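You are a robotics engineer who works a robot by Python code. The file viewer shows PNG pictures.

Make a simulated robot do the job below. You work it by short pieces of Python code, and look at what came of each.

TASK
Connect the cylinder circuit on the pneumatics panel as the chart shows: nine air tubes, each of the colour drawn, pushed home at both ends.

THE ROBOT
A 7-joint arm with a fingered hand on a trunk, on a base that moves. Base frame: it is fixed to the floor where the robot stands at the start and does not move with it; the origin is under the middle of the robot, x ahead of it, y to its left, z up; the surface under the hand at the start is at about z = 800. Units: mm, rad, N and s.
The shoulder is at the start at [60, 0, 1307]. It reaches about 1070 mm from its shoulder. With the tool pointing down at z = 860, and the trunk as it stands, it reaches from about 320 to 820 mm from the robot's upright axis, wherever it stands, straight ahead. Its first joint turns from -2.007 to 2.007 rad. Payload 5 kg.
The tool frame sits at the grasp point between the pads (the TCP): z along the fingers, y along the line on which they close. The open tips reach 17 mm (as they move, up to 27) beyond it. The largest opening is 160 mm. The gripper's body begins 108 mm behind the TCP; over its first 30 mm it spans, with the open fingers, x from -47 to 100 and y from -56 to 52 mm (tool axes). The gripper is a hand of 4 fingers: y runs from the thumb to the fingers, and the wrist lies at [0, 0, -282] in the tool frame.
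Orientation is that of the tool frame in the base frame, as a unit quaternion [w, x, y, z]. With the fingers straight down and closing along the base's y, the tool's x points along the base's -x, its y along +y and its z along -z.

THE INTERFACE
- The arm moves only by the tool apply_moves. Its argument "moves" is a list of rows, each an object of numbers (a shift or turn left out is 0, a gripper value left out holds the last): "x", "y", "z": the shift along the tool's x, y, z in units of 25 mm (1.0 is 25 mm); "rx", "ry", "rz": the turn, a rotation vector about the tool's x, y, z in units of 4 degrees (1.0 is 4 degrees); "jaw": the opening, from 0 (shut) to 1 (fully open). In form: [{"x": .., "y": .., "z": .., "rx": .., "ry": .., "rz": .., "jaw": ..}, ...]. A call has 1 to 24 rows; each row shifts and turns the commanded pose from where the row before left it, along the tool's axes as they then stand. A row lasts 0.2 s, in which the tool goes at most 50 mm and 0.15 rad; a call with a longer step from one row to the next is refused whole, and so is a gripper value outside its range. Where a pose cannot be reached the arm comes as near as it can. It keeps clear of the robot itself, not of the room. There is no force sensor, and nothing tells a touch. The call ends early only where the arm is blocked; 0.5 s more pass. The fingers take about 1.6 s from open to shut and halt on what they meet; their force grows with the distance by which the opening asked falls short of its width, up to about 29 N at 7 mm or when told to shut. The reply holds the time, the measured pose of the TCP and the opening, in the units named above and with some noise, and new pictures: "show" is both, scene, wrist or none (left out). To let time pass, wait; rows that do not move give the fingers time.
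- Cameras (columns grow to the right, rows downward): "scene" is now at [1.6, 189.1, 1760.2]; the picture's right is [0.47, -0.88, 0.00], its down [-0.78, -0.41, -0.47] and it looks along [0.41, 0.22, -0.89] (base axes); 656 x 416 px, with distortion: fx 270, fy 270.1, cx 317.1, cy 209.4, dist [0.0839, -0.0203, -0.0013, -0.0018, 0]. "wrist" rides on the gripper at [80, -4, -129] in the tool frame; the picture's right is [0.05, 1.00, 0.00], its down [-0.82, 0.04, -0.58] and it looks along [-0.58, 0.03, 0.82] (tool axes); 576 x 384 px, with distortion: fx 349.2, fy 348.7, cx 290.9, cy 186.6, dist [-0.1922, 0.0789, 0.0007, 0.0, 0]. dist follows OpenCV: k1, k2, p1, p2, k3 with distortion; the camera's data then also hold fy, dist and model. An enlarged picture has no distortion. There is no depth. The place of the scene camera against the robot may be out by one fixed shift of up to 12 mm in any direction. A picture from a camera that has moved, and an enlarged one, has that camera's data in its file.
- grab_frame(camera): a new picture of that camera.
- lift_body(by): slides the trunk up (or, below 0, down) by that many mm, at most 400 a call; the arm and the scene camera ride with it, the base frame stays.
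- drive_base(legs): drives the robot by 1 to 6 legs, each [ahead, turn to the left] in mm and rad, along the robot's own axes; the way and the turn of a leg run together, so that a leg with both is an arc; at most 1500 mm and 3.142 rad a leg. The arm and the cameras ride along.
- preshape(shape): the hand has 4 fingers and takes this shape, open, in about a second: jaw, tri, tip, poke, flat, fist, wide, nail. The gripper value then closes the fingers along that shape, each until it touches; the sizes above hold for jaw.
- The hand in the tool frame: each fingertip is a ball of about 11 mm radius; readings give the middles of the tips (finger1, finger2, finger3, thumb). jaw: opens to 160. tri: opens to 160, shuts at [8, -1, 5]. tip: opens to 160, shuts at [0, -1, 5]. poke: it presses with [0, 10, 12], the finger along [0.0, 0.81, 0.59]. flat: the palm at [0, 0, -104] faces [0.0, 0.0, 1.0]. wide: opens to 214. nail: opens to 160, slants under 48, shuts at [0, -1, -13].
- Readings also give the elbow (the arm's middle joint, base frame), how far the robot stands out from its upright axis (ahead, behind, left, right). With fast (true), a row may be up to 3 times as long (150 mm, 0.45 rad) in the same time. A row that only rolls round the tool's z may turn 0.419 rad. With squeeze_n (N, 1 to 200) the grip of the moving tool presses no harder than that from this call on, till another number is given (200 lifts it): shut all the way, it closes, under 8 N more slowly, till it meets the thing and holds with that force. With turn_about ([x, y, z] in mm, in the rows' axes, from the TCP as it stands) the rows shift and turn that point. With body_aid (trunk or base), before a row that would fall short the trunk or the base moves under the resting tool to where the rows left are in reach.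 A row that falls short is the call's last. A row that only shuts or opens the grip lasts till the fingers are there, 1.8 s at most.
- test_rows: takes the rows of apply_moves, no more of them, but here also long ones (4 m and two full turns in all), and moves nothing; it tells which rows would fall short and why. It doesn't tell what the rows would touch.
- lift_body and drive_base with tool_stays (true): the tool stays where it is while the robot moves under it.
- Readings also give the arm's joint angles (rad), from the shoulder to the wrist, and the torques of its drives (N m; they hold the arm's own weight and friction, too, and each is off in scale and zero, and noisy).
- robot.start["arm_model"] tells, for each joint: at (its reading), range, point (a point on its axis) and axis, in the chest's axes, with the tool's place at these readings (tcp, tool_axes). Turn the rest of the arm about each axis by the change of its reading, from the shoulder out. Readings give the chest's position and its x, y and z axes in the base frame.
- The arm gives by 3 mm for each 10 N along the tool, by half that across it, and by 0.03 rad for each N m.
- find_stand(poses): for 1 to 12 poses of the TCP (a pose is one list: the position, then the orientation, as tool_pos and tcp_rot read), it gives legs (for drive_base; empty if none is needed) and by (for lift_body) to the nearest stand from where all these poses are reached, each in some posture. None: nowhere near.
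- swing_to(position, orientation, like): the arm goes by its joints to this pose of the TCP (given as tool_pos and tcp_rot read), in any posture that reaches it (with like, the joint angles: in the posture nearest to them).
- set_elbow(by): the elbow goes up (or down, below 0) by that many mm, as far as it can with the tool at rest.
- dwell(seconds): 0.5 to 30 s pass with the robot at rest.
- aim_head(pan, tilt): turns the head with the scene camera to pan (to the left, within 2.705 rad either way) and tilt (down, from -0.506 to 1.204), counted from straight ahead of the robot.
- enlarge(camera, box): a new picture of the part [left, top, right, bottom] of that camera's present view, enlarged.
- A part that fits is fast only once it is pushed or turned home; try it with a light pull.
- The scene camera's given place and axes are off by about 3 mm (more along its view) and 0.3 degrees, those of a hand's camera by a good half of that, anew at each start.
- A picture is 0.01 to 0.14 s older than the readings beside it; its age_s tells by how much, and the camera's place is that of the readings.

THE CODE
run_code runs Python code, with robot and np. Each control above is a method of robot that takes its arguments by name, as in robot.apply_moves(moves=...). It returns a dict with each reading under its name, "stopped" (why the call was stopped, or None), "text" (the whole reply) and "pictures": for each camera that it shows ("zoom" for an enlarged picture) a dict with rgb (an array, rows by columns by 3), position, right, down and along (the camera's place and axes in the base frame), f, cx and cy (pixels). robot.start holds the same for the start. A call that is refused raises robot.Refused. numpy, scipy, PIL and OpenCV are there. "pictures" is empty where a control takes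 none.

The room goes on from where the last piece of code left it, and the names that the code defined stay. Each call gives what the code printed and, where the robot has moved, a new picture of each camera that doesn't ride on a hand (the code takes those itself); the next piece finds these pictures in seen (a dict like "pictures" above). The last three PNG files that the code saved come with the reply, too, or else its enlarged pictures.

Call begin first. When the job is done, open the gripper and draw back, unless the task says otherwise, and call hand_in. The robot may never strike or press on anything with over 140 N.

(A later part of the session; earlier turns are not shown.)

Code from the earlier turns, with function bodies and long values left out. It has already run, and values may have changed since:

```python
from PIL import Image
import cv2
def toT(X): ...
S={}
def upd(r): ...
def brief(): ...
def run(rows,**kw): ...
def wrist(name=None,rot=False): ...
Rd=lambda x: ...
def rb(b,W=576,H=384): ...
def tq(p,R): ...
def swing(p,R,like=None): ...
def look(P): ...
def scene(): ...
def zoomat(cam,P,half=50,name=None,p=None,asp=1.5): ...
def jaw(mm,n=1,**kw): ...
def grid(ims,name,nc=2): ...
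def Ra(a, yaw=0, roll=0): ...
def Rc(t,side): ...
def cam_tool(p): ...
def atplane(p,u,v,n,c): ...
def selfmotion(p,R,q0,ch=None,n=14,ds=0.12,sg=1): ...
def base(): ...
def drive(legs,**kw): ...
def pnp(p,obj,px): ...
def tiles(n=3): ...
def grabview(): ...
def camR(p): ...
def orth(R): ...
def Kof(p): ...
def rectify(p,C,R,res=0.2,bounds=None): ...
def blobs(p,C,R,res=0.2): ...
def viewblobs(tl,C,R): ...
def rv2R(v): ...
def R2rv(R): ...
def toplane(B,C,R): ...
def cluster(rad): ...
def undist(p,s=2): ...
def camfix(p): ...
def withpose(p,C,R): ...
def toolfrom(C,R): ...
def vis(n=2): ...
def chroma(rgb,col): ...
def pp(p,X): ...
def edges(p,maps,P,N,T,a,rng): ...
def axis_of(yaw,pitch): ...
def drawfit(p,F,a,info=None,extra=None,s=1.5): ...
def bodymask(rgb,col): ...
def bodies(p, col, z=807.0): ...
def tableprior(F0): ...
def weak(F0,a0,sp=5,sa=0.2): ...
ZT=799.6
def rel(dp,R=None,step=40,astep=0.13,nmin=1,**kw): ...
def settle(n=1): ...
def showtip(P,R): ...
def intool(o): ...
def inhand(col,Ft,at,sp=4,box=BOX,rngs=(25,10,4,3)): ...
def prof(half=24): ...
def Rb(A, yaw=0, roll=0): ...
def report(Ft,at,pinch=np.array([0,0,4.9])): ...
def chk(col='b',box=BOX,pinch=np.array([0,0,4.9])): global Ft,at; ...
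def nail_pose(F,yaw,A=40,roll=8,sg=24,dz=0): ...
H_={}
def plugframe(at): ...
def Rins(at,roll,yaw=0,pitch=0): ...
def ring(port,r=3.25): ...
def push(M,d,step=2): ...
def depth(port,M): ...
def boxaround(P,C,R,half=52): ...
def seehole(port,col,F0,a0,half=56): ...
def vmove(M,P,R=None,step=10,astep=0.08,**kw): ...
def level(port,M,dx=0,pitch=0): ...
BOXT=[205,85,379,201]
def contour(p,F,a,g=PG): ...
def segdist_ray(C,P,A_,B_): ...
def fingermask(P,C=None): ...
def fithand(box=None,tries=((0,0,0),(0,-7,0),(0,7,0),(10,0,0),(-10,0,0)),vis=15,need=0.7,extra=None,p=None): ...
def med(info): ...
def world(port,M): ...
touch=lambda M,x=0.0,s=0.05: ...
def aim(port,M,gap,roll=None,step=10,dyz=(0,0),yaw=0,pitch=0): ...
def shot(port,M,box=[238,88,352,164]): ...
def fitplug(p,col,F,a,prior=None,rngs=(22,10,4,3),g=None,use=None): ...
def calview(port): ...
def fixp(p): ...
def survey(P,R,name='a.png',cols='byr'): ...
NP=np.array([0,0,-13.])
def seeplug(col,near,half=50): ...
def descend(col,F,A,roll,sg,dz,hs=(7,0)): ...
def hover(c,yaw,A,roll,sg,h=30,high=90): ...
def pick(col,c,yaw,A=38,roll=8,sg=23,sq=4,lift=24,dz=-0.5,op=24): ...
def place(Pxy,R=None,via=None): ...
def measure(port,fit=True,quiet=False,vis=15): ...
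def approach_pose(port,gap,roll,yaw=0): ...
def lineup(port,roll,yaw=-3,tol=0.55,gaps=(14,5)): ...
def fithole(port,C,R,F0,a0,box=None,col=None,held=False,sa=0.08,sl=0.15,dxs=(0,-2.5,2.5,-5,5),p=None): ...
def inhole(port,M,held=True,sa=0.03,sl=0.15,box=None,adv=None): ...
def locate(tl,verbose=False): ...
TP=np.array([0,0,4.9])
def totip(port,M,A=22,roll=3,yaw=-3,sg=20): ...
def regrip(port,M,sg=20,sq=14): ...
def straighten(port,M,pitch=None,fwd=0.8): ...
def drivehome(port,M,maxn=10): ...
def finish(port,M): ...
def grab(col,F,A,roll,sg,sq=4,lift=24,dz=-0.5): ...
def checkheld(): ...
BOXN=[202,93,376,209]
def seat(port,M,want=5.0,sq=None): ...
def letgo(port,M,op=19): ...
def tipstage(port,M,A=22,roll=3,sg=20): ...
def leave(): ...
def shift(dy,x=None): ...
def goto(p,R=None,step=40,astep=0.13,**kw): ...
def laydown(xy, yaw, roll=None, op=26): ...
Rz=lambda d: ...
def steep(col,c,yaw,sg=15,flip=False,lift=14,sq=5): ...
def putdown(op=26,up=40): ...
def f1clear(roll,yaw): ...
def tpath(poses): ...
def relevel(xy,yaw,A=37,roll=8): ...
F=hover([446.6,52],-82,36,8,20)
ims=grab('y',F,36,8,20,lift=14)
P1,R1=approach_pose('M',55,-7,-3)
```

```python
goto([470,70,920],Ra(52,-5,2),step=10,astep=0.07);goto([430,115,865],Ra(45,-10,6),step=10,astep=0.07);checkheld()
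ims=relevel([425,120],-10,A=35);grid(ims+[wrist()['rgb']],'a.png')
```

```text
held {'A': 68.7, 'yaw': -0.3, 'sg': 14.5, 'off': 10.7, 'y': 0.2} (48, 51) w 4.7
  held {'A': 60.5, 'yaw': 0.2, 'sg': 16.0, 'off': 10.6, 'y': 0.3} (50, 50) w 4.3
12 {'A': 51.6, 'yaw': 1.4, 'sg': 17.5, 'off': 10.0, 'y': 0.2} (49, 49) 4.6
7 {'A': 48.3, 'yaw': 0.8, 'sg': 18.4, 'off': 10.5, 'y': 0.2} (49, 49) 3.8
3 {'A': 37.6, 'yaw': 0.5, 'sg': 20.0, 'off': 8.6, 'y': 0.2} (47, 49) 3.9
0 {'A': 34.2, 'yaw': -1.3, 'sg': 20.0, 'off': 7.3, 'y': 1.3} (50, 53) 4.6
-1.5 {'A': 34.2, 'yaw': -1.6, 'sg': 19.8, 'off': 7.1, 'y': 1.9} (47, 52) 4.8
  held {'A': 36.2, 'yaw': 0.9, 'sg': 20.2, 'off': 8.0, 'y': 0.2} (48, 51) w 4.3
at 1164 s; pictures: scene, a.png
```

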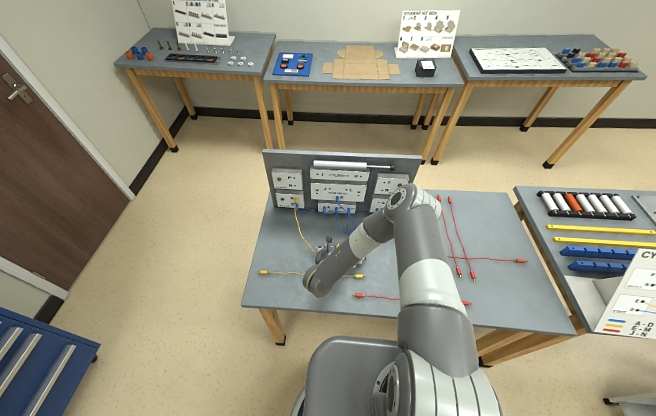

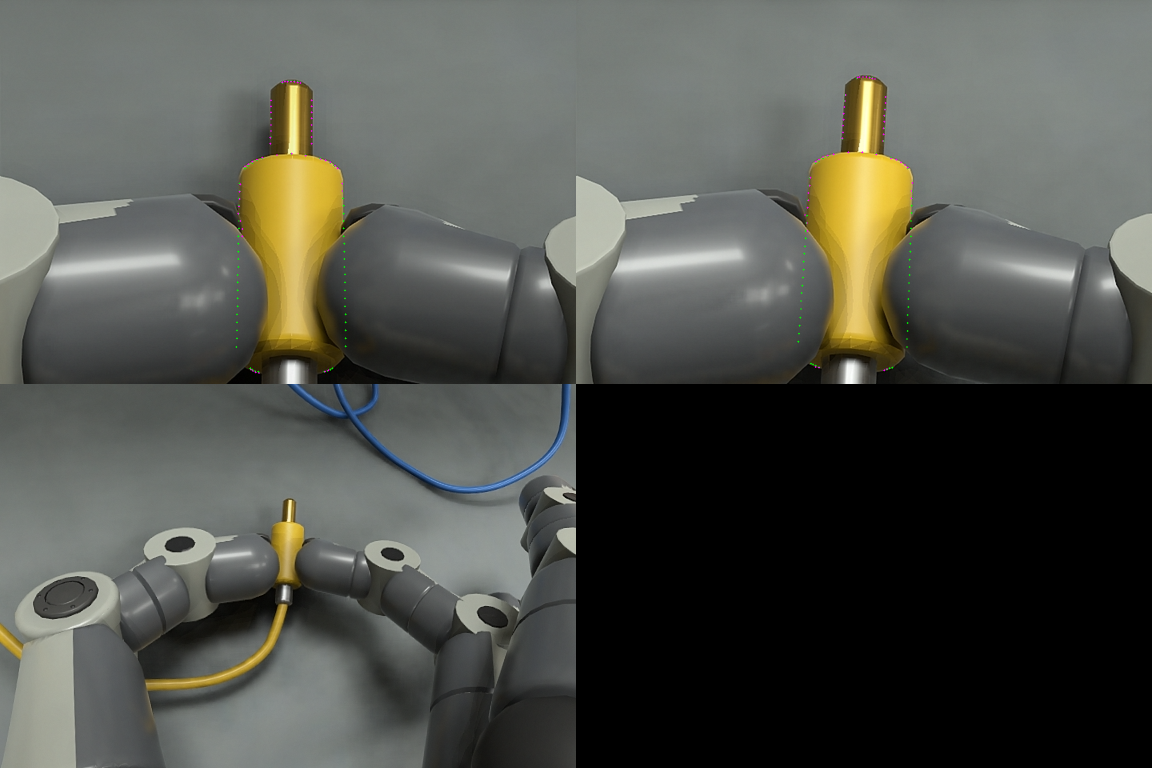

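```python
def heldA(): return report(H_['F'],H_['a'],NP)['A']
def carry(pts,yaw=0,roll=4,lim=53,step=8):
    for P in pts:
        y_=P[3] if len(P)>3 else yaw
        goto(P[:3],Ra(min(heldA(),50),y_,roll),step=step,astep=0.06);print(np.round(P),end='');checkheld()
        if heldA()>lim: raise RuntimeError('pivoted')
run([dict(jaw=0),dict(x=0)],squeeze_n=7)
carry([[440,112,860],[470,95,900],[500,70,935]],-4,0)
P1,R1=approach_pose('M',45,-7,-3);goto(P1,R1,step=8,astep=0.06);checkheld();print(f1clear(-7,-3))
assert heldA()<53
M=lineup('M',-7,yaw=-3);brief();grid([cv2.resize(H_['img'],(576,384)),wrist()['rgb']],'a.png')
```

```text
[440 112 860]  held {'A': 38.6, 'yaw': 1.7, 'sg': 20.3, 'off': 8.6, 'y': 0.1} (50, 50) w 3.5
[470  95 900]  held {'A': 45.8, 'yaw': 1.6, 'sg': 19.3, 'off': 9.7, 'y': 0.1} (50, 51) w 3.5
[500  70 935]  held {'A': 46.8, 'yaw': 1.8, 'sg': 19.2, 'off': 10.1, 'y': 0.0} (49, 50) w 3.5
  held {'A': 48.1, 'yaw': 1.3, 'sg': 18.8, 'off': 9.8, 'y': 0.1} (48, 50) w 3.5
{'f1': array([   4.2, -110.1,    9.2]), 'f3': array([ -52.4, -105.8,  -29.8]), 'cam': np.float64(-21.6)}
  t1171.6 tip-port [-49.65   0.1    3.41] yaw/pitch [-2.5  1.3] marks 32 0.09 | hand [48.1, 1.3, 18.8, 9.8, 0.1] (48, 50) w 3.5 tq4 -4.27
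  t1172.9 tip-port [-14.26   0.96   0.44] yaw/pitch [-3.1  0.3] marks 28 0.06 | hand [48.3, 1.4, 18.7, 9.8, 0.1] (49, 50) w 3.5 tq4 -4.97
  t1173.4 tip-port [-4.76 -0.79  0.  ] yaw/pitch [-3.1  0.3] marks 23 0.06 | hand [48.5, 1.3, 18.7, 9.8, 0.1] (50, 50) w 3.5 tq4 -4.78
  t1174.0 tip-port [-3.35  0.5  -0.02] yaw/pitch [-3.   0.3] marks 22 0.06 | hand [48.4, 1.3, 18.7, 9.8, 0.1] (50, 50) w 3.5 tq4 -5.41
  f1 [592.89 -67.21 961.78]
t 1174.0 T [579.59  43.51 950.8 ] z [0.673, 0.075, -0.736] x [0.739, -0.11, 0.665] w 3.5 q [0.39, 1.14, 0.55, 1.79, 0.56, -0.57, 1.02] stop None
at 1174 s; pictures: scene, a.png
```

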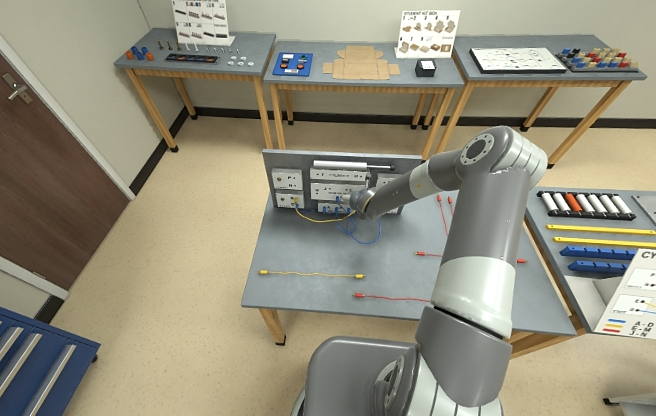

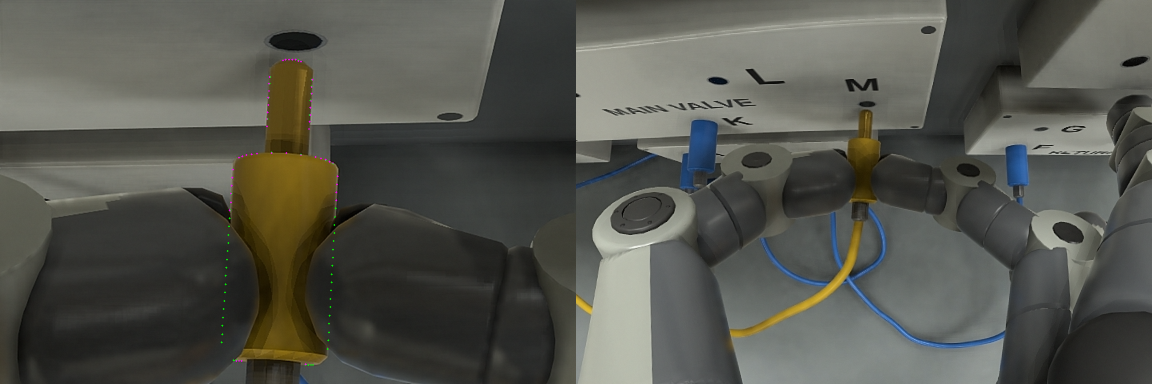

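```python
aim('M',M,3,roll=-9,yaw=-6);M=lineup('M',-9,yaw=-6)
M,ims=seat('M',M,want=3.0)
M=letgo('M',M);grid(ims+[M['img'],wrist()['rgb']],'b.png')
if M['d']>2: M=tipstage('M',M,roll=0)
```

```text
t1174.6 tip-port [-2.04 -0.63 -1.19] yaw/pitch [-5.6 -0.6] marks 23 0.06 | hand [48.2, 1.3, 18.8, 10.0, 0.1] (50, 50) w 3.5 tq4 -5.12
  t1175.2 tip-port [-3.41  0.01  0.44] yaw/pitch [-6.1 -0.4] marks 21 0.06 | hand [48.5, 1.2, 18.7, 9.9, 0.1] (50, 50) w 3.5 tq4 -5.72
  f1 [585.54 -67.43 959.98]
  t1176.1 depth 2.1 hand moved [ 5.48  0.07 -0.34] off [0.24 0.1 ] yaw/pitch [-6.4  0.6] marks 22 | [49.5, 1.4, 18.6, 10.4, 0.1] 35 13 w 3.5 tq4 -5.87
  t1176.7 depth 2.5 hand moved [ 1.76  0.18 -0.16] off [0.25 0.07] yaw/pitch [-6.9  2.1] marks 20 | [51.1, 1.8, 17.0, 11.0, 0.3] 34 13 w 3.8 tq4 -6.38
  t1177.3 depth 2.6 hand moved [ 1.99 -0.69 -0.04] off [0.21 0.09] yaw/pitch [-5.5  3. ] marks 18 | [51.7, 0.2, 14.9, 11.2, 0.6] 30 13 w 3.9 tq4 -6.74
  t1179.4 depth 2.5 hand moved [ 0.16 -0.09 -0.04] off [0.22 0.44] yaw/pitch [-6.8  5.5] marks 21 | [54.4, 1.1, 14.1, 12.0, 0.1] 73 13 w 18.9 tq4 -5.56
  t1186.8 depth 2.6 hand moved [-2.41  1.01  2.01] off [0.24 0.92] yaw/pitch [-6.8  8. ] marks 24 | [29.8, 3.8, 28.6, 30.6, -0.4] 73 13 w 27.1 tq4 -2.11
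  t1188.2 depth 2.5 hand moved [ 12.54  -2.39 -29.57] off [0.24 1.02] yaw/pitch [-6.8  8.1] marks 21 | [30.2, 3.8, 20.0, 0.5, -1.7] 73 13 w 27.1 tq4 -1.74
  t1189.0 depth 2.5 hand moved [-0.06  1.97 -0.24] off [0.26 0.91] yaw/pitch [-6.8  7.9] marks 20 | [30.1, 3.7, 20.4, 0.7, 0.3] 71 12 w 27.1 tq4 -1.74
  t1191.2 depth 2.8 hand moved [ 0.28 -0.25 -0.04] off [0.13 0.32] yaw/pitch [-4.9 11. ] marks 22 | [33.2, 1.8, 20.2, 1.5, 1.2] 37 13 w 11.1 tq4 -1.4
  t1192.6 depth 2.5 hand moved [-0.15  0.93 -0.06] off [0.11 0.07] yaw/pitch [-1.4  0.8] marks 20 | [31.1, 3.5, 20.1, 0.9, 1.3] 33 11 w 11.1 tq4 -2.74
  t1193.2 depth 4.5 hand moved [2.11 0.2  0.02] off [0.15 0.06] yaw/pitch [-1.8  1.6] marks 20 | [31.9, 4.0, 19.9, 1.3, 1.3] 31 12 w 11.1 tq4 -4.44
  t1194.0 depth 6.5 hand moved [ 2.06  0.11 -0.1 ] off [0.18 0.06] yaw/pitch [-2.   2.2] marks 20 | [32.7, 3.8, 20.0, 1.5, 1.3] 28 13 w 11.2 tq4 -5.35
  t1194.5 depth 7.6 hand moved [1.01 0.4  0.11] off [0.24 0.09] yaw/pitch [-2.7  2.8] marks 20 | [33.3, 4.1, 20.0, 1.7, 1.3] 28 13 w 11.2 tq4 -7.73
  t1194.9 depth 7.7 hand moved [ 0.56  0.2  -0.36] off [0.23 0.08] yaw/pitch [-2.9  3.4] marks 20 | [33.9, 4.1, 19.6, 1.6, 1.5] 28 13 w 11.9 tq4 -9.47
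  t1195.4 depth 8.2 hand moved [ 0.84 -0.02 -0.31] off [0.23 0.12] yaw/pitch [-2.7  4. ] marks 20 | [34.5, 3.5, 19.2, 1.5, 1.6] 29 13 w 11.5 tq4 -12.48
  t1195.9 depth 8.8 hand moved [0.73 0.15 0.08] off [0.25 0.14] yaw/pitch [-2.6  4.4] marks 20 | [35.0, 3.1, 19.1, 1.7, 1.7] 29 13 w 11.7 tq4 -14.39
  STALLED lag 10.68879856045487
at 1196 s; pictures: scene, b.png, a.png
```

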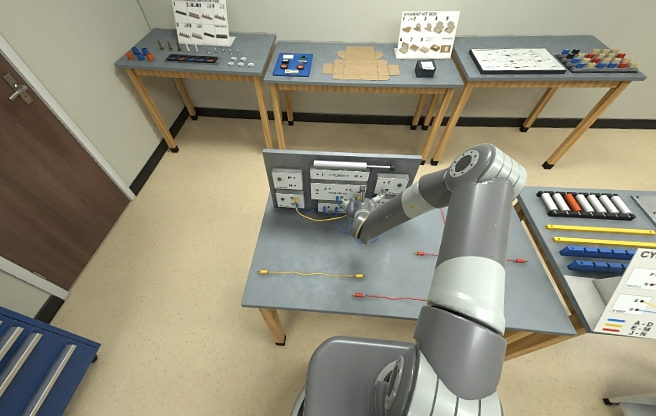

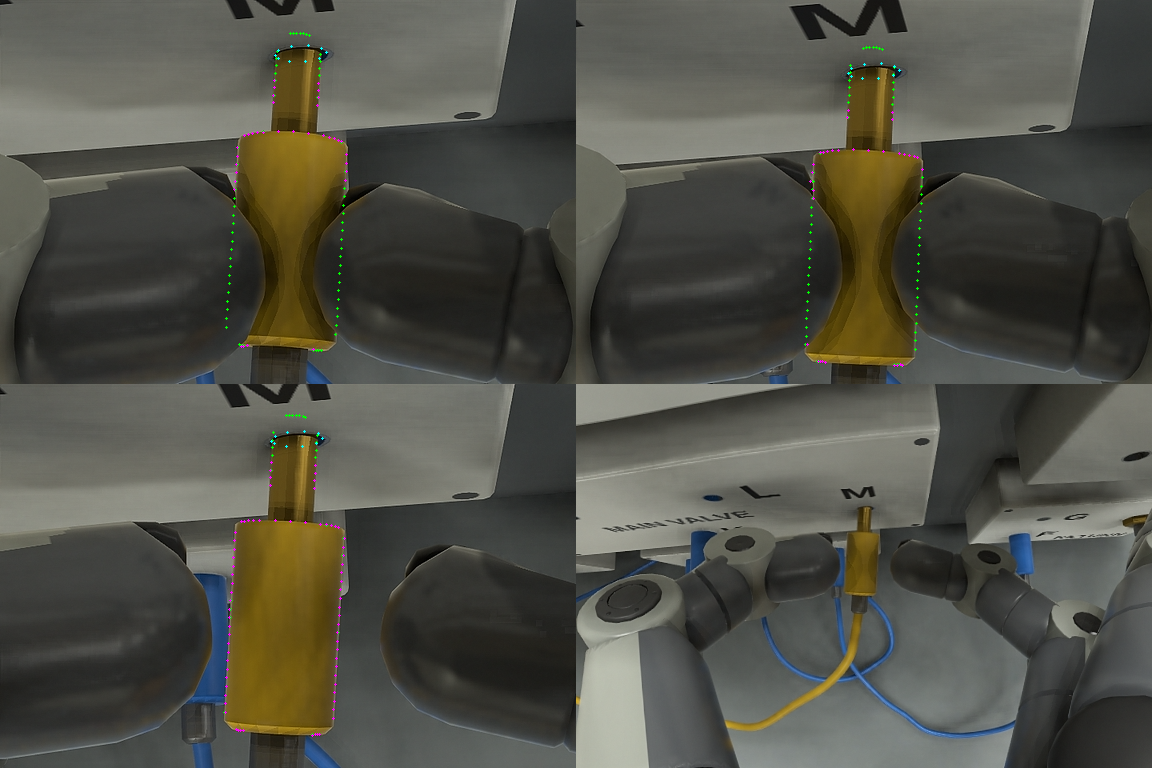

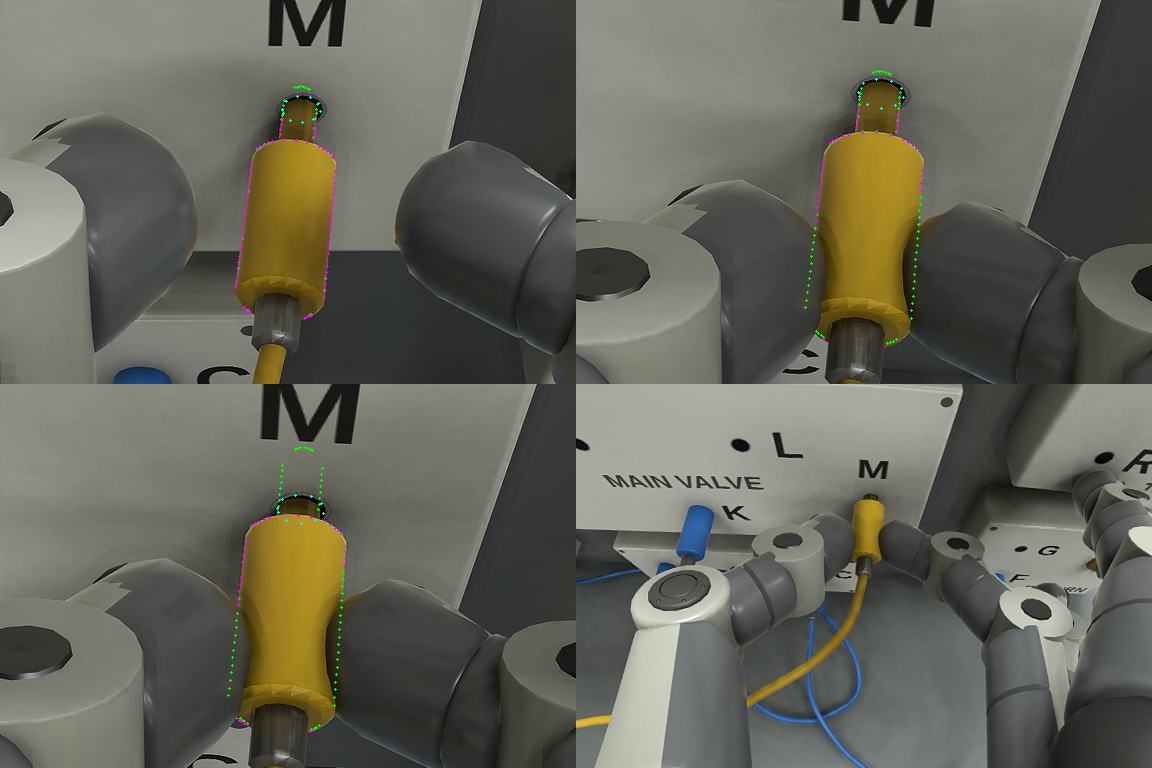

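```python
print([np.round(M['tp']+M['tR']@np.array(f),1) for f in S['r']['fingertips']],S['r']['fingertips'],toT(S['r']['elbow']))
push(M,[-7,0,0],step=3);M=inhole('M',M,sa=0.03)
print([np.round(M['tp']+M['tR']@np.array(f),1) for f in S['r']['fingertips']]);brief()
w=wrist();Image.fromarray(cv2.resize(w['rgb'],None,fx=2,fy=2,interpolation=cv2.INTER_CUBIC)).save('a.png')
z=zoomat('scene',[580,20,960],36,'b.png')
```

```text
[array([594. , -50.6, 981.2]), array([580.4,  32. , 953.2]), array([564.4, -50.2, 928.1]), array([577.1,  61.8, 954.7])] [[30.9, 96.3, 3.0], [0.3, 13.6, 6.1], [-29.9, 95.6, 4.6], [0.1, -16.3, 2.7]] [ 235.31 -127.18 1435.6 ]
  t1196.6 depth 9.0 hand moved [-0.38 -0.54 -0.01] off [0.17 0.11] yaw/pitch [-1.9  4.8] marks 20 | [35.2, 2.6, 19.6, 1.9, 1.6] 29 13 w 11.7 tq4 -7.83
[array([593.9, -51.1, 981.2]), array([580. ,  31.4, 953.2]), array([564.5, -50.8, 928. ]), array([576.6,  61.3, 954.7])]
t 1196.6 T [577.8   44.08 953.4 ] z [0.863, 0.013, -0.506] x [0.506, 0.007, 0.863] w 11.7 q [0.39, 1.27, 0.54, 1.86, 0.39, -1.11, 1.27] stop None
at 1197 s; pictures: scene, a.png, b.png
```

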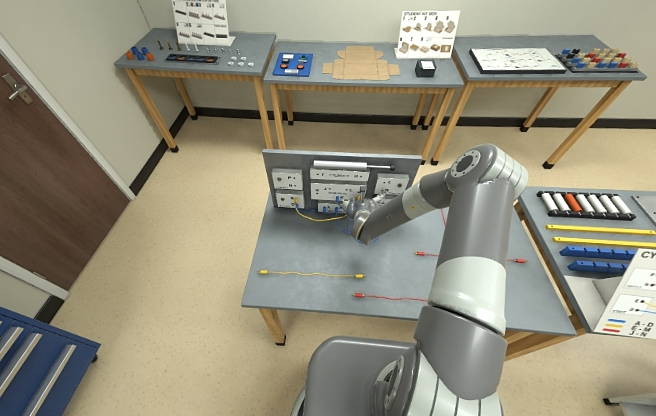

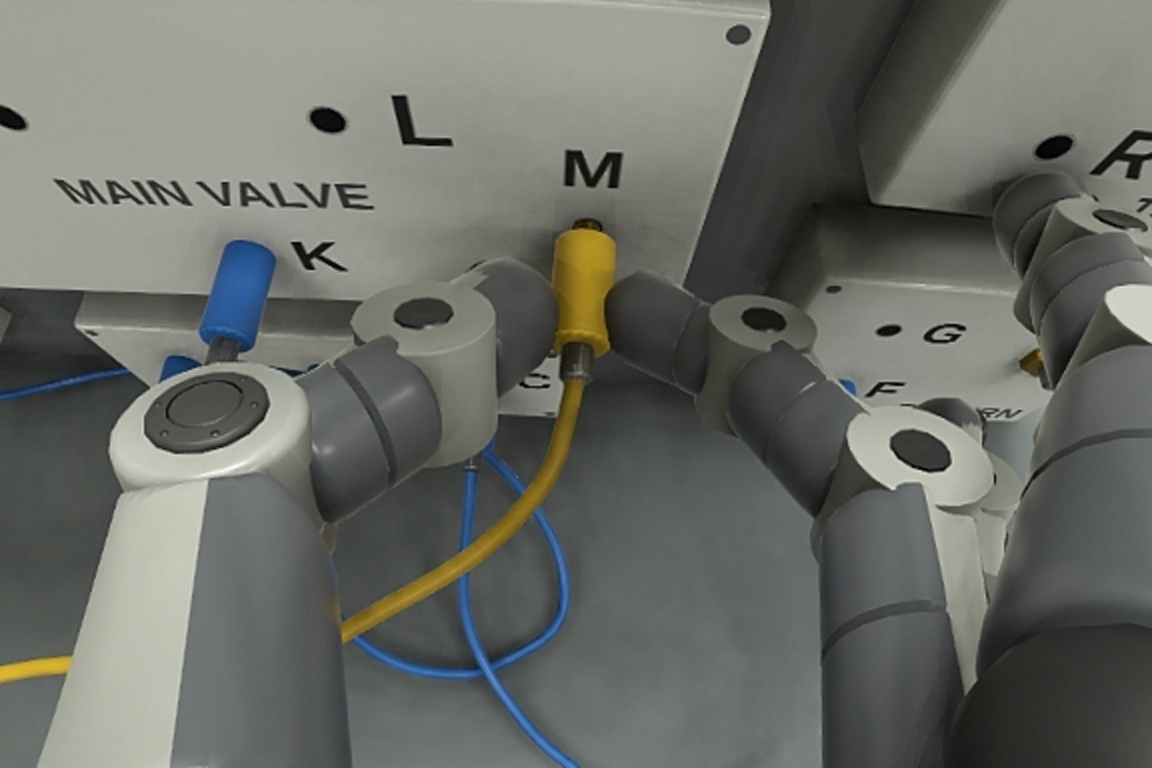

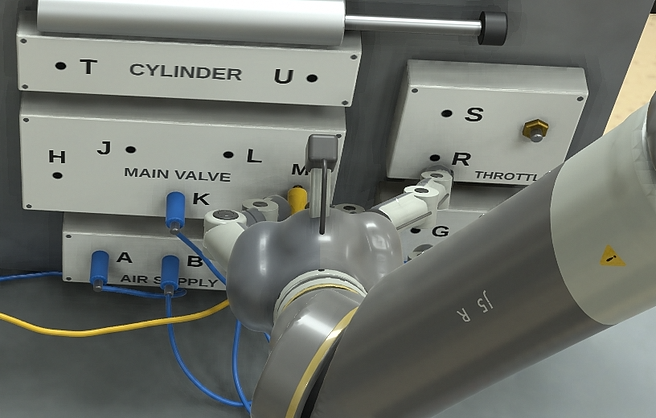

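```python
def tipR(M,A,yaw,roll):
    # hand orientation now, such that it is Ra(A,yaw,roll) once the plug is straight
    a=M['a'];ax=np.cross([1,0,0],a);dR=rv2R(ax/max(np.linalg.norm(ax),1e-9)*np.arcsin(min(1,np.linalg.norm(ax))));return dR@Ra(A,yaw,roll)
def gripandpush(port,M,Rt,sg=20,ims=None):
    ims=[M['img']]
    for k in range(4):
        Pc=M['F']-sg*M['a'];e=Pc-Rt@TP-M['tp']
        if k>0 and np.linalg.norm(e[1:])<0.9 and abs(e[0])<1.5: break
        vmove(M,M['tp']+e,Rt,step=8,astep=0.06);settle();M=inhole(port,M,held=False,sa=0.3,sl=0.4)
        if M['info']['n']<35: grid([M['img'],wrist()['rgb']],'a.png');raise RuntimeError('plug lost')
    pitch=float(np.degrees(np.arcsin(M['a'][2])))
    jaw(0,1,squeeze_n=6);run([dict(jaw=0)]+[dict(x=0)],squeeze_n=14);M=inhole(port,M,held=False,sa=0.06,sl=0.3)
    M=straighten(port,M,pitch=pitch+0.5)
    f1=M['tp']+M['tR']@np.array(S['r']['fingertips'][0]);print('  f1 at home',np.round(f1+[14.3-M['d']+11,0,0],1))
    M,im2=drivehome(port,M);ims+=im2
    if M['d']>13: M=finish(port,M);ims.append(M['img'])
    else: push(M,[-M['lag']+1,0,0],step=3);M=inhole(port,M);ims.append(wrist()['rgb'])
    grid(ims,'a.png');return M
def tipstage(port,M,A=21,roll=0,yaw=-4,sg=20):
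    push(M,[-12,0,24],step=10);rel([-32,0,4],step=20);upd(robot.preshape(shape='tip'));jaw(26,1,squeeze_n=200)
    H_.update(P=TP,box=BOXT);Mg=dict(a=axis_of(np.arctan2(M['a'][1],M['a'][0]),np.radians(8.5)));Rt=tipR(Mg,A,yaw,roll);Pc=M['F']-sg*M['a']
    goto(Pc+[-10,0,26]-Rt@TP,Rt,step=12);settle()
    M=inhole(port,dict(M,tp=S['p']),held=False,sa=0.3,sl=0.4)
    if M['info']['n']<40: grid([M['img'],wrist()['rgb']],'a.png');raise RuntimeError('plug not found in the hole')
    return gripandpush(port,M,tipR(M,A,yaw,roll),sg)
push(M,[-3,0,0]);jaw(24,2,squeeze_n=200);M=inhole('M',M,held=False,sa=0.1,sl=0.3)
M=gripandpush('M',M,tipR(M,20,-5,-5))
```

```text
t1198.8 depth 8.5 hand moved [ 2.6  -0.64  0.14] off [0.2  0.73] yaw/pitch [-1.3  3.9] marks 20 | [34.3, 3.4, 16.5, 0.9, 1.3] 64 13 w 24.0 tq4 -3.51
  t1200.7 depth 8.2 hand moved [-4.05 -0.25 -2.23] off [0.2 0.9] yaw/pitch [-1.4  4. ] marks 20 | [19.7, -5.1, 19.9, 0.2, 0.4] 61 11 w 24.0 tq4 -1.42
  t1203.0 depth 9.1 hand moved [ 0.32  0.27 -0.17] off [-0.05  0.28] yaw/pitch [0.3 5.7] marks 21 | [21.3, -6.8, 20.4, 1.0, 1.7] 28 11 w 9.9 tq4 -0.98
  t1203.7 depth 9.4 hand moved [-0.    0.06 -0.18] off [0.08 0.28] yaw/pitch [0.8 2.4] marks 22 | [21.9, -7.4, 20.6, 1.4, 2.1] 27 11 w 9.9 tq4 -2.19
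  f1 at home [592.4 -53.1 974.3]
  t1204.3 depth 9.9 hand moved [ 0.5  -0.02  0.15] off [-0.03  0.14] yaw/pitch [0.8 4.4] marks 23 | [24.3, -7.5, 20.6, 2.5, 2.2] 27 12 w 9.9 tq4 -5.12
  t1204.7 depth 10.2 hand moved [0.62 0.18 0.05] off [-0.08  0.06] yaw/pitch [0.4 4.6] marks 22 | [24.5, -7.1, 20.2, 2.6, 2.3] 26 12 w 10.0 tq4 -7.59
  t1205.2 depth 10.8 hand moved [ 1.17 -0.05 -0.24] off [-0.11  0.07] yaw/pitch [0.6 4.8] marks 22 | [24.9, -7.4, 19.7, 2.4, 2.4] 26 12 w 10.1 tq4 -8.82
  t1205.8 depth 13.7 hand moved [ 3.7   0.28 -0.35] off [-0.09  0.03] yaw/pitch [0.5 4.4] marks 20 | [24.4, -7.2, 18.9, 1.6, 2.5] 27 13 w 10.6 tq4 -7.78
  t1206.3 depth 14.8 hand moved [1.43 0.2  0.03] off [-0.03 -0.  ] yaw/pitch [-0.1  3.5] marks 20 | [23.6, -6.5, 18.6, 1.3, 2.4] 26 13 w 11.1 tq4 -8.31
  t1207.2 depth 14.8 hand moved [-0.98 -0.36  0.27] off [-0.07  0.  ] yaw/pitch [-0.1  3.1] marks 20 | [23.3, -6.8, 19.6, 1.5, 2.1] 25 12 w 10.9 tq4 -3.47
  t1210.4 depth 14.3 hand moved [-12.29  -0.83  22.66] off [-0.06  0.17] yaw/pitch [0.4 2.3] marks 22 | [22.3, -7.4, 30.5, 24.1, 3.3] 63 12 w 21.5 tq4 -2.03
M HOME ['D', 'A', 'B', 'K', 'E', 'C', 'F', 'M']
at 1210 s; pictures: scene, a.png
```

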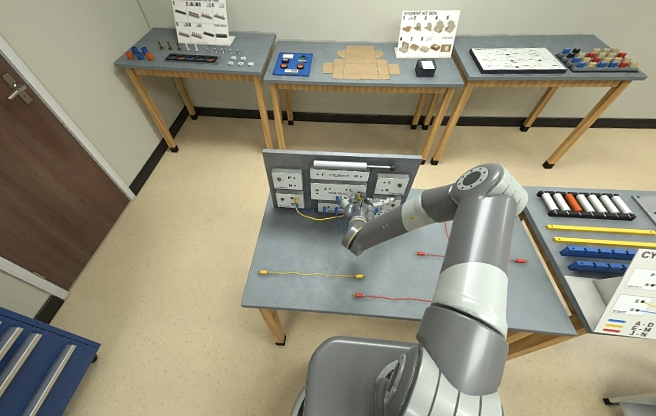

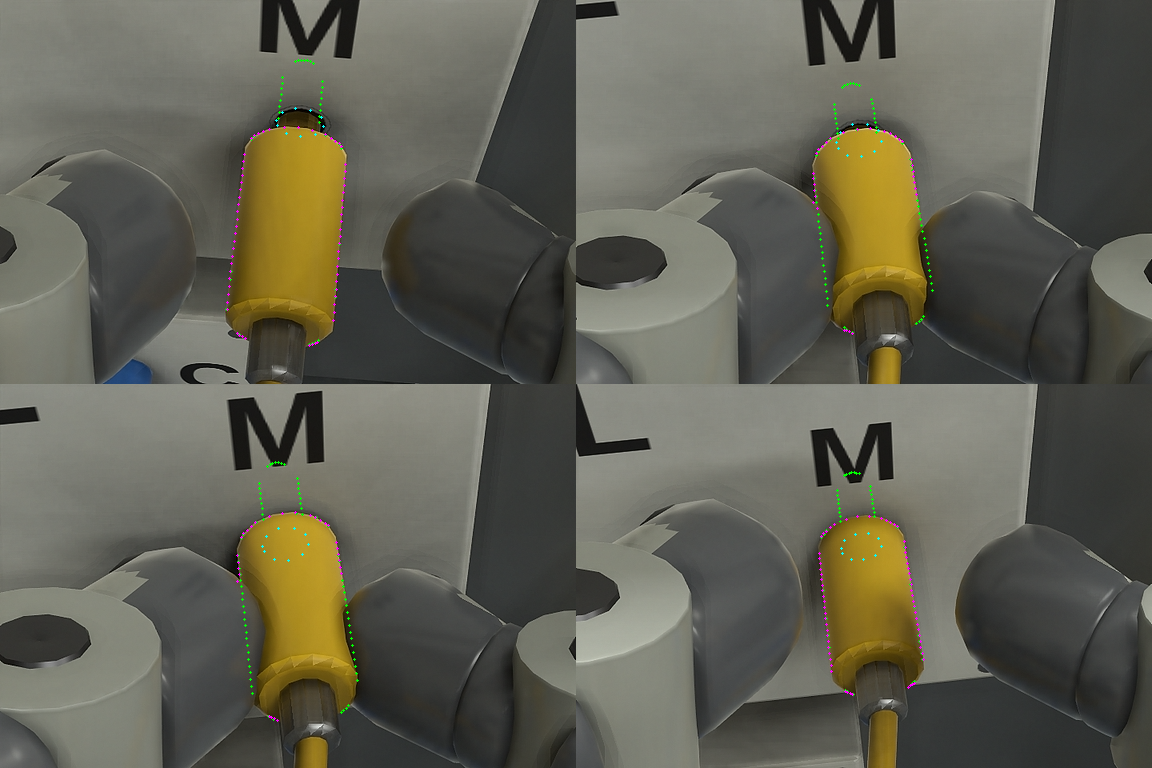

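```python
leave();goto([470,100,1010],Ra(40,0))
out=survey([400,250,1040],Ra(58,0),'a.png','y')
```

```text
t 1215.9 T [ 400.68  250.74 1039.3 ] z [0.53, -0.002, -0.848] x [0.848, 0.002, 0.53] w 159.8 q [0.14, 0.96, 0.88, 2.09, 1.45, -1.04, 0.79] stop None
y [608.01 -40.27] 123
y [295.48 410.69] 94
y [306.57  28.51] 91
at 1216 s; pictures: scene, a.png
```

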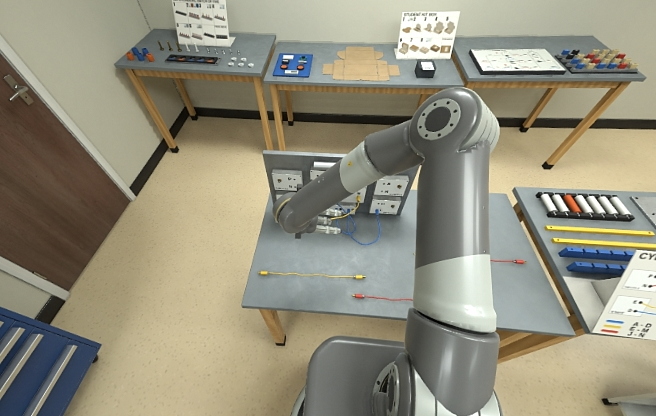

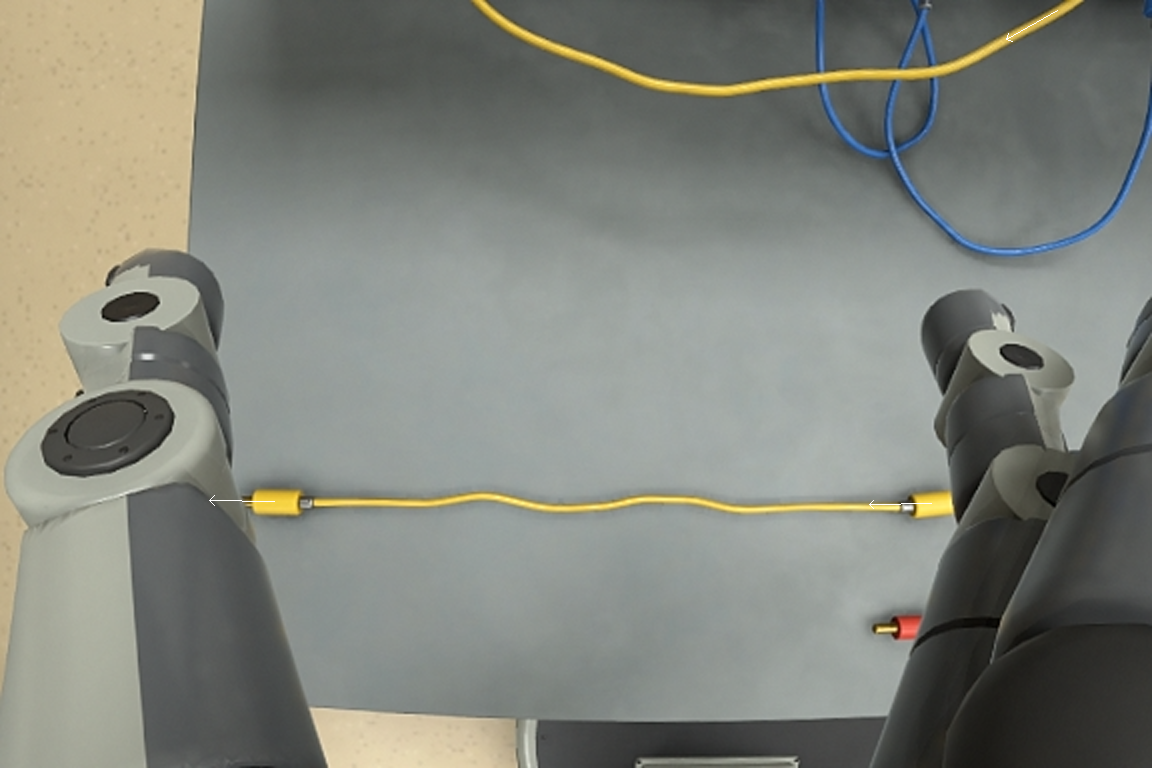

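```python
jaw(24,1,squeeze_n=200)
Pg,Rg=nail_pose(np.array([296,412,807])+13*axis_of(np.radians(91),0),91,36,8,20)
tpath([([340,340,960],Ra(45,45,4)),(Pg+[0,0,90],Rg),(Pg,Rg)])
goto([340,340,960],Ra(45,45,4))
F=hover([296,412],91,36,8,20);brief()
ims=grab('y',F,36,8,20,lift=16);run([dict(jaw=0),dict(x=0)],squeeze_n=7)
carry([[360,400,828,75],[420,372,840,52],[460,325,860,28],[485,275,890,8]],roll=7,lim=75)
grid(ims+[cv2.resize(H_['img'],(576,384)),wrist()['rgb']],'a.png');brief()
```

```text
7 every row is in reach
fingertips at the last pose, as now bent (base frame): [[12.0, 594.0, 853.0], [-44.0, 514.0, 815.0], [42.0, 572.0, 806.0], [-77.0, 481.0, 810.0]]
t 1224.6 T [297.13 416.34 834.  ] z [0.069, 0.81, -0.582] x [-0.126, 0.586, 0.801] w 23.9 q [0.39, 1.81, 0.86, 1.7, -0.8, -0.05, 0.27] stop None
  plug [297.37 420.26 807.31] 92.5 88 move [  2.68  -3.27 -20.08]
  plug [297.88 421.49 807.85] 92.6 87 move [-0.15  0.03 -8.1 ]
  left over [-0.42 -0.73 -1.68] 88
  held {'A': 42.9, 'yaw': -1.1, 'sg': 18.7, 'off': 7.9, 'y': -0.5} (52, 52) w 5.3
[360 400 828  75]  held {'A': 47.6, 'yaw': -2.7, 'sg': 18.2, 'off': 8.9, 'y': -0.8} (49, 50) w 4.5
[420 372 840  52]  held {'A': 51.6, 'yaw': -2.1, 'sg': 17.6, 'off': 9.3, 'y': -0.9} (49, 50) w 4.6
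[460 325 860  28]  held {'A': 55.9, 'yaw': -1.5, 'sg': 17.0, 'off': 9.7, 'y': -0.8} (49, 49) w 4.1
[485 275 890   8]  held {'A': 59.1, 'yaw': -1.2, 'sg': 16.5, 'off': 9.8, 'y': -0.8} (49, 49) w 4.1
t 1239.9 T [485.86 275.46 890.5 ] z [0.648, -0.005, -0.762] x [0.75, 0.18, 0.637] w 4.1 q [-0.11, 1.3, 0.57, 1.72, 1.09, -1.0, 0.85] stop None
at 1240 s; pictures: scene, a.png
```

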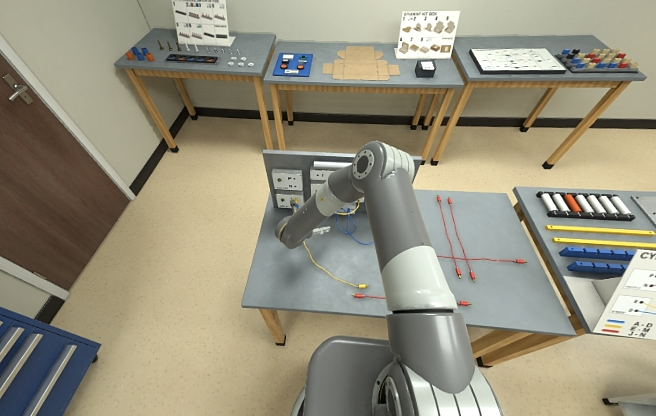

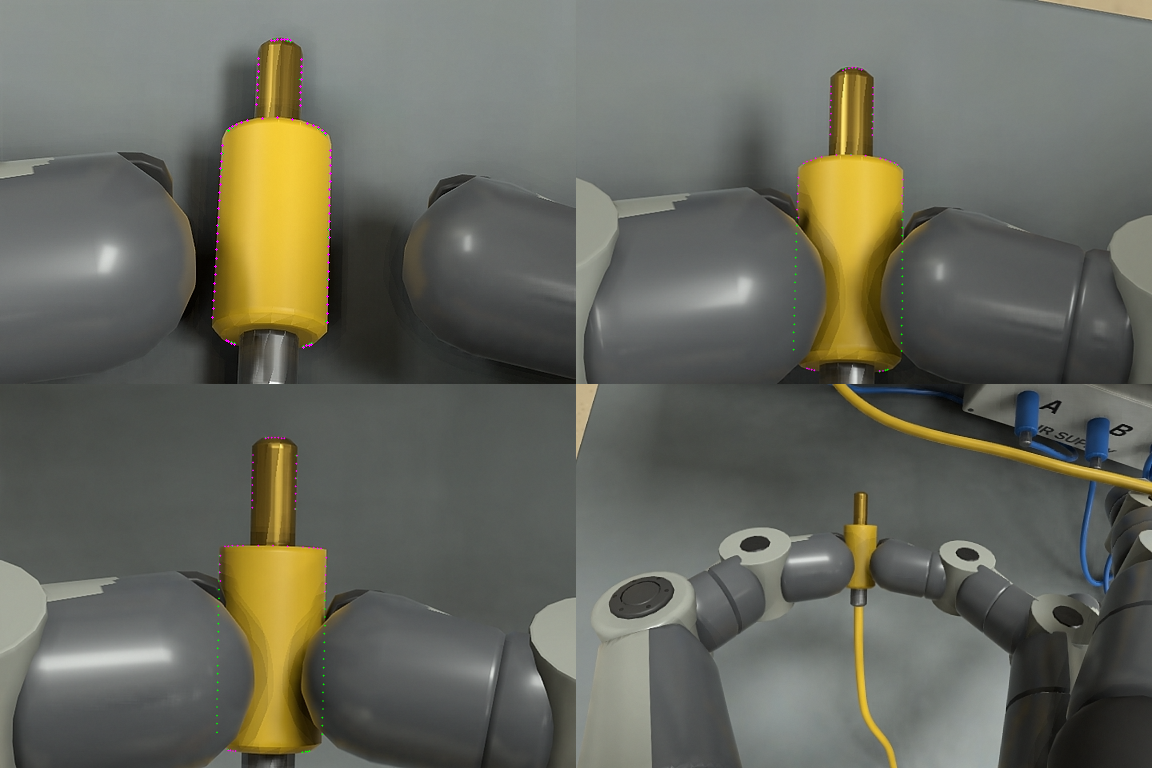

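```python
def regrab(xy,yaw,A=37,roll=8,sg=21,dz=-1.5,op=22,sq=4):
    R=Ra(A,yaw,roll);low=min((R@np.array([x_,y_,-0.7]))[2] for x_ in(-5,5) for y_ in(-12,12))
    goto([xy[0],xy[1],ZT-low+22],R,step=10,astep=0.08);checkheld();run([dict(jaw=0),dict(x=0)],squeeze_n=4)
    rel([0,0,ZT-low+1.5-S['p'][2]],step=4);settle();jaw(op,2,squeeze_n=200)
    S['yaw']=yaw;F=S['p']+S['R']@NP+20*axis_of(np.radians(yaw),0);F[2]=ZT+7
    o=seeplug(H_['col'],F-6*axis_of(np.radians(yaw),0),half=56);Pg,Rg=nail_pose(o['F'],o['yaw'],A,roll,sg,dz);e=Pg-o['tp'];print('  plug',o['F'],round(o['yaw'],1),o['info']['n'],'move',e)
    assert o['info']['n']>45 and np.linalg.norm(e)<12
    rel([e[0],e[1],0],Rg@o['tR'].T@S['R'],step=4);rel([0,0,e[2]],step=4);settle()
    o=seeplug(H_['col'],o['F']-6*axis_of(np.radians(yaw),0),half=56);Ft,at=intool(o);print('  before',report(Ft,at,NP),S['r']['fingertips'])
    H_.update(F=Ft,a=at,box=BOXN);ims=[drawfit(o['p'],o['F'],o['a'],o['info'],s=1)]
    jaw(0,1,squeeze_n=sq);checkheld();rel([0,0,16],step=6);checkheld();return ims+[cv2.resize(H_['img'],(576,384))]
ims=regrab([455,290],10);grid(ims+[wrist()['rgb']],'a.png')
```

```text
held {'A': 57.2, 'yaw': -1.2, 'sg': 16.8, 'off': 9.8, 'y': -0.8} (49, 49) w 4.1
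  plug [463.25 294.46 807.42] 14.1 78 move [-0.63  1.08 -3.49]
  before {'A': 36.3, 'yaw': -0.3, 'sg': 20.3, 'off': 7.9, 'y': 0.7} [[30.8, 123.0, -13.7], [-0.5, 22.0, -10.4], [-30.5, 124.6, -15.0], [0.9, -25.9, -14.4]]
  held {'A': 36.2, 'yaw': -1.2, 'sg': 19.9, 'off': 5.4, 'y': -1.5} (51, 52) w 7.0
  held {'A': 39.1, 'yaw': -2.0, 'sg': 20.0, 'off': 6.4, 'y': -1.1} (50, 52) w 5.8
at 1251 s; pictures: scene, a.png
```

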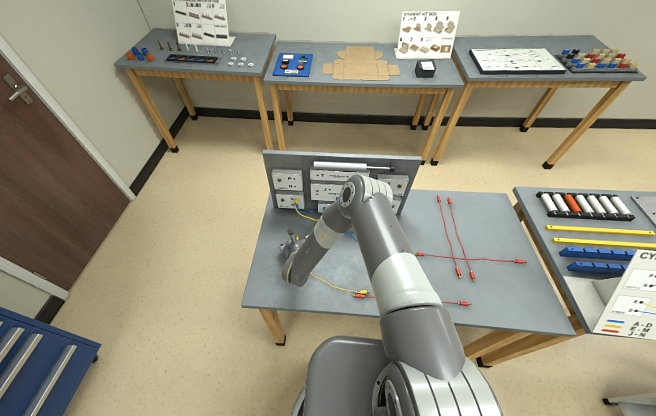

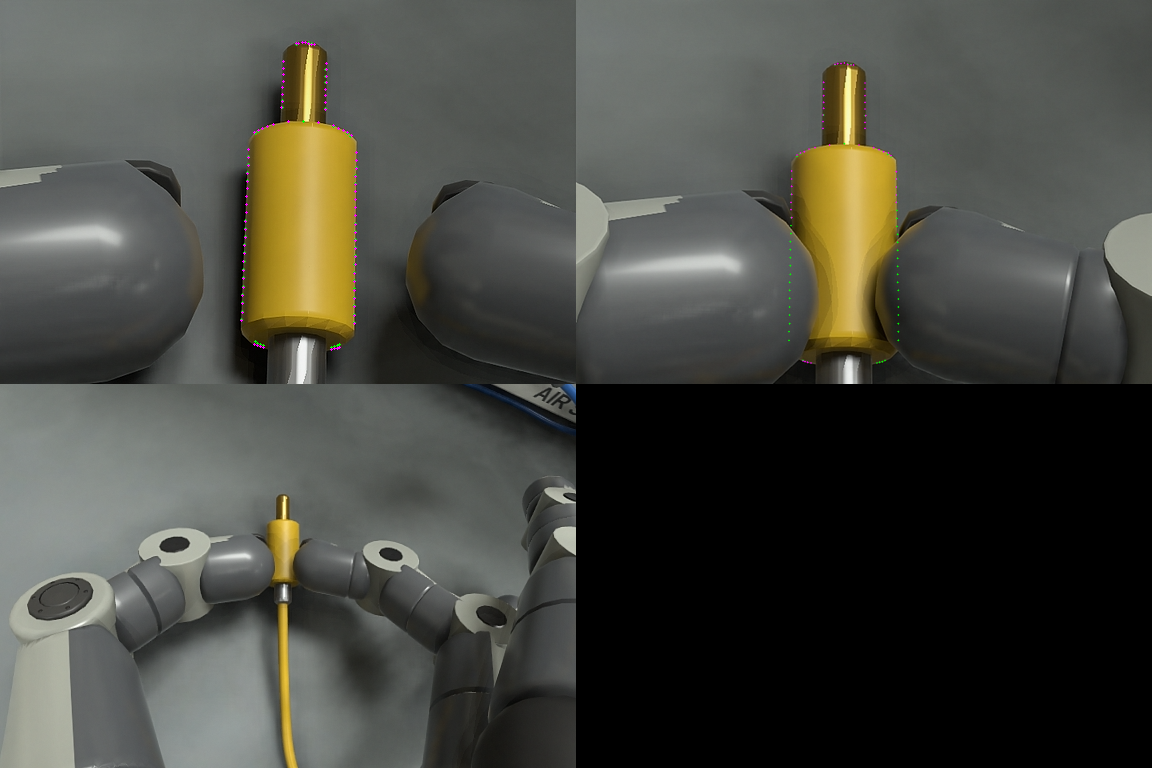

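```python
run([dict(jaw=0),dict(x=0)],squeeze_n=8)
carry([[462,280,870,8],[475,255,915,3],[495,230,950,-2]],roll=4)
for yw in(-3,-5,-7): print(yw,f1clear(0,yw))
P1,R1=approach_pose('H',45,0,-5);goto(P1,R1,step=8,astep=0.06);checkheld();print(f1clear(0,-5))
assert heldA()<53
M=lineup('H',0,yaw=-5);brief();grid([cv2.resize(H_['img'],(576,384)),wrist()['rgb']],'a.png')
```

```text
[462 280 870   8]  held {'A': 46.2, 'yaw': -2.3, 'sg': 19.4, 'off': 7.8, 'y': -1.0} (51, 53) w 5.7
[475 255 915   3]  held {'A': 62.6, 'yaw': -1.1, 'sg': 17.0, 'off': 9.6, 'y': -1.1} (50, 50) w 5.7
Traceback (most recent call last):
  File "code143", line 2, in <module>
    carry([[462,280,870,8],[475,255,915,3],[495,230,950,-2]],roll=4)
    ~~~~~^^^^^^^^^^^^^^^^^^^^^^^^^^^^^^^^^^^^^^^^^^^^^^^^^^^^^^^^^^^
  File "code136", line 6, in carry
    if heldA()>lim: raise RuntimeError('pivoted')
                    ^^^^^^^^^^^^^^^^^^^^^^^^^^^^^
RuntimeError: pivoted
at 1255 s; pictures: scene, 2656_zoom.png, 2658_zoom.png
```

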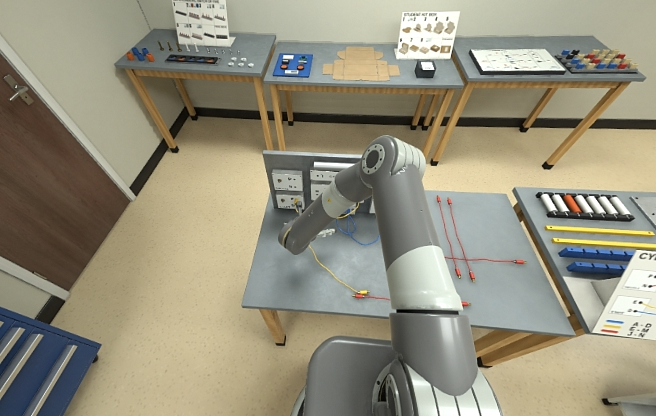

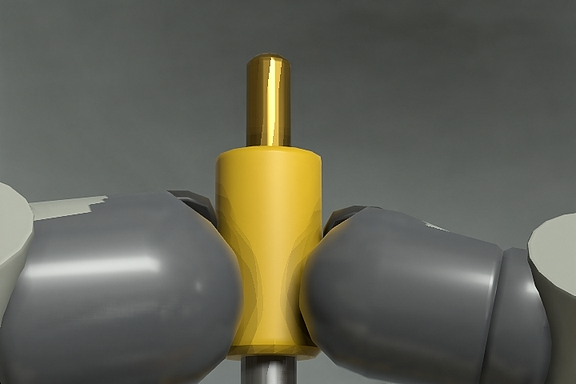

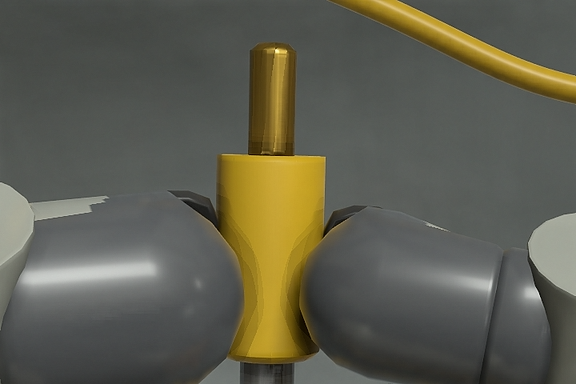

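```python
goto([475,270,870],Ra(45,5,6),step=10,astep=0.07)
ims=regrab([480,290],8,A=35,sg=22)
run([dict(jaw=0),dict(x=0)],squeeze_n=8);run([dict(jaw=0),dict(x=0),dict(x=0)],squeeze_n=12);checkheld()
carry([[480,285,850,8],[480,275,875,6],[482,260,900,4],[488,245,925,2],[497,230,950,-2]],roll=4)
grid(ims+[cv2.resize(H_['img'],(576,384)),wrist()['rgb']],'a.png')
```

```text
held {'A': 62.5, 'yaw': -0.7, 'sg': 17.2, 'off': 9.8, 'y': -1.1} (49, 49) w 4.8
  plug [491.49 299.65 807.32] 22.0 85 move [-0.46  4.48 -2.93]
  before {'A': 34.5, 'yaw': -0.4, 'sg': 21.3, 'off': 8.1, 'y': 0.6} [[30.1, 124.3, -14.9], [0.2, 22.4, -11.8], [-30.2, 123.0, -12.3], [0.0, -26.2, -13.5]]
  held {'A': 35.4, 'yaw': -2.3, 'sg': 21.0, 'off': 6.0, 'y': -2.0} (52, 53) w 5.6
  held {'A': 41.4, 'yaw': -1.9, 'sg': 20.6, 'off': 7.2, 'y': -2.1} (53, 54) w 5.6
  held {'A': 41.4, 'yaw': -1.7, 'sg': 20.8, 'off': 7.4, 'y': -2.2} (50, 54) w 4.9
[480 285 850   8]  held {'A': 43.7, 'yaw': -1.8, 'sg': 20.9, 'off': 8.2, 'y': -1.7} (51, 52) w 3.5
[480 275 875   6]  held {'A': 46.3, 'yaw': -2.7, 'sg': 20.9, 'off': 8.9, 'y': -1.8} (51, 52) w 2.5
[482 260 900   4]  held {'A': 46.9, 'yaw': -2.7, 'sg': 20.8, 'off': 9.0, 'y': -1.8} (52, 52) w 2.5
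[488 245 925   2]  held {'A': 47.3, 'yaw': -2.8, 'sg': 20.7, 'off': 9.1, 'y': -1.7} (51, 52) w 2.5
[497 230 950  -2]  held {'A': 46.3, 'yaw': -3.2, 'sg': 21.0, 'off': 9.3, 'y': -1.5} (51, 53) w 2.5
at 1276 s; pictures: scene, a.png
```

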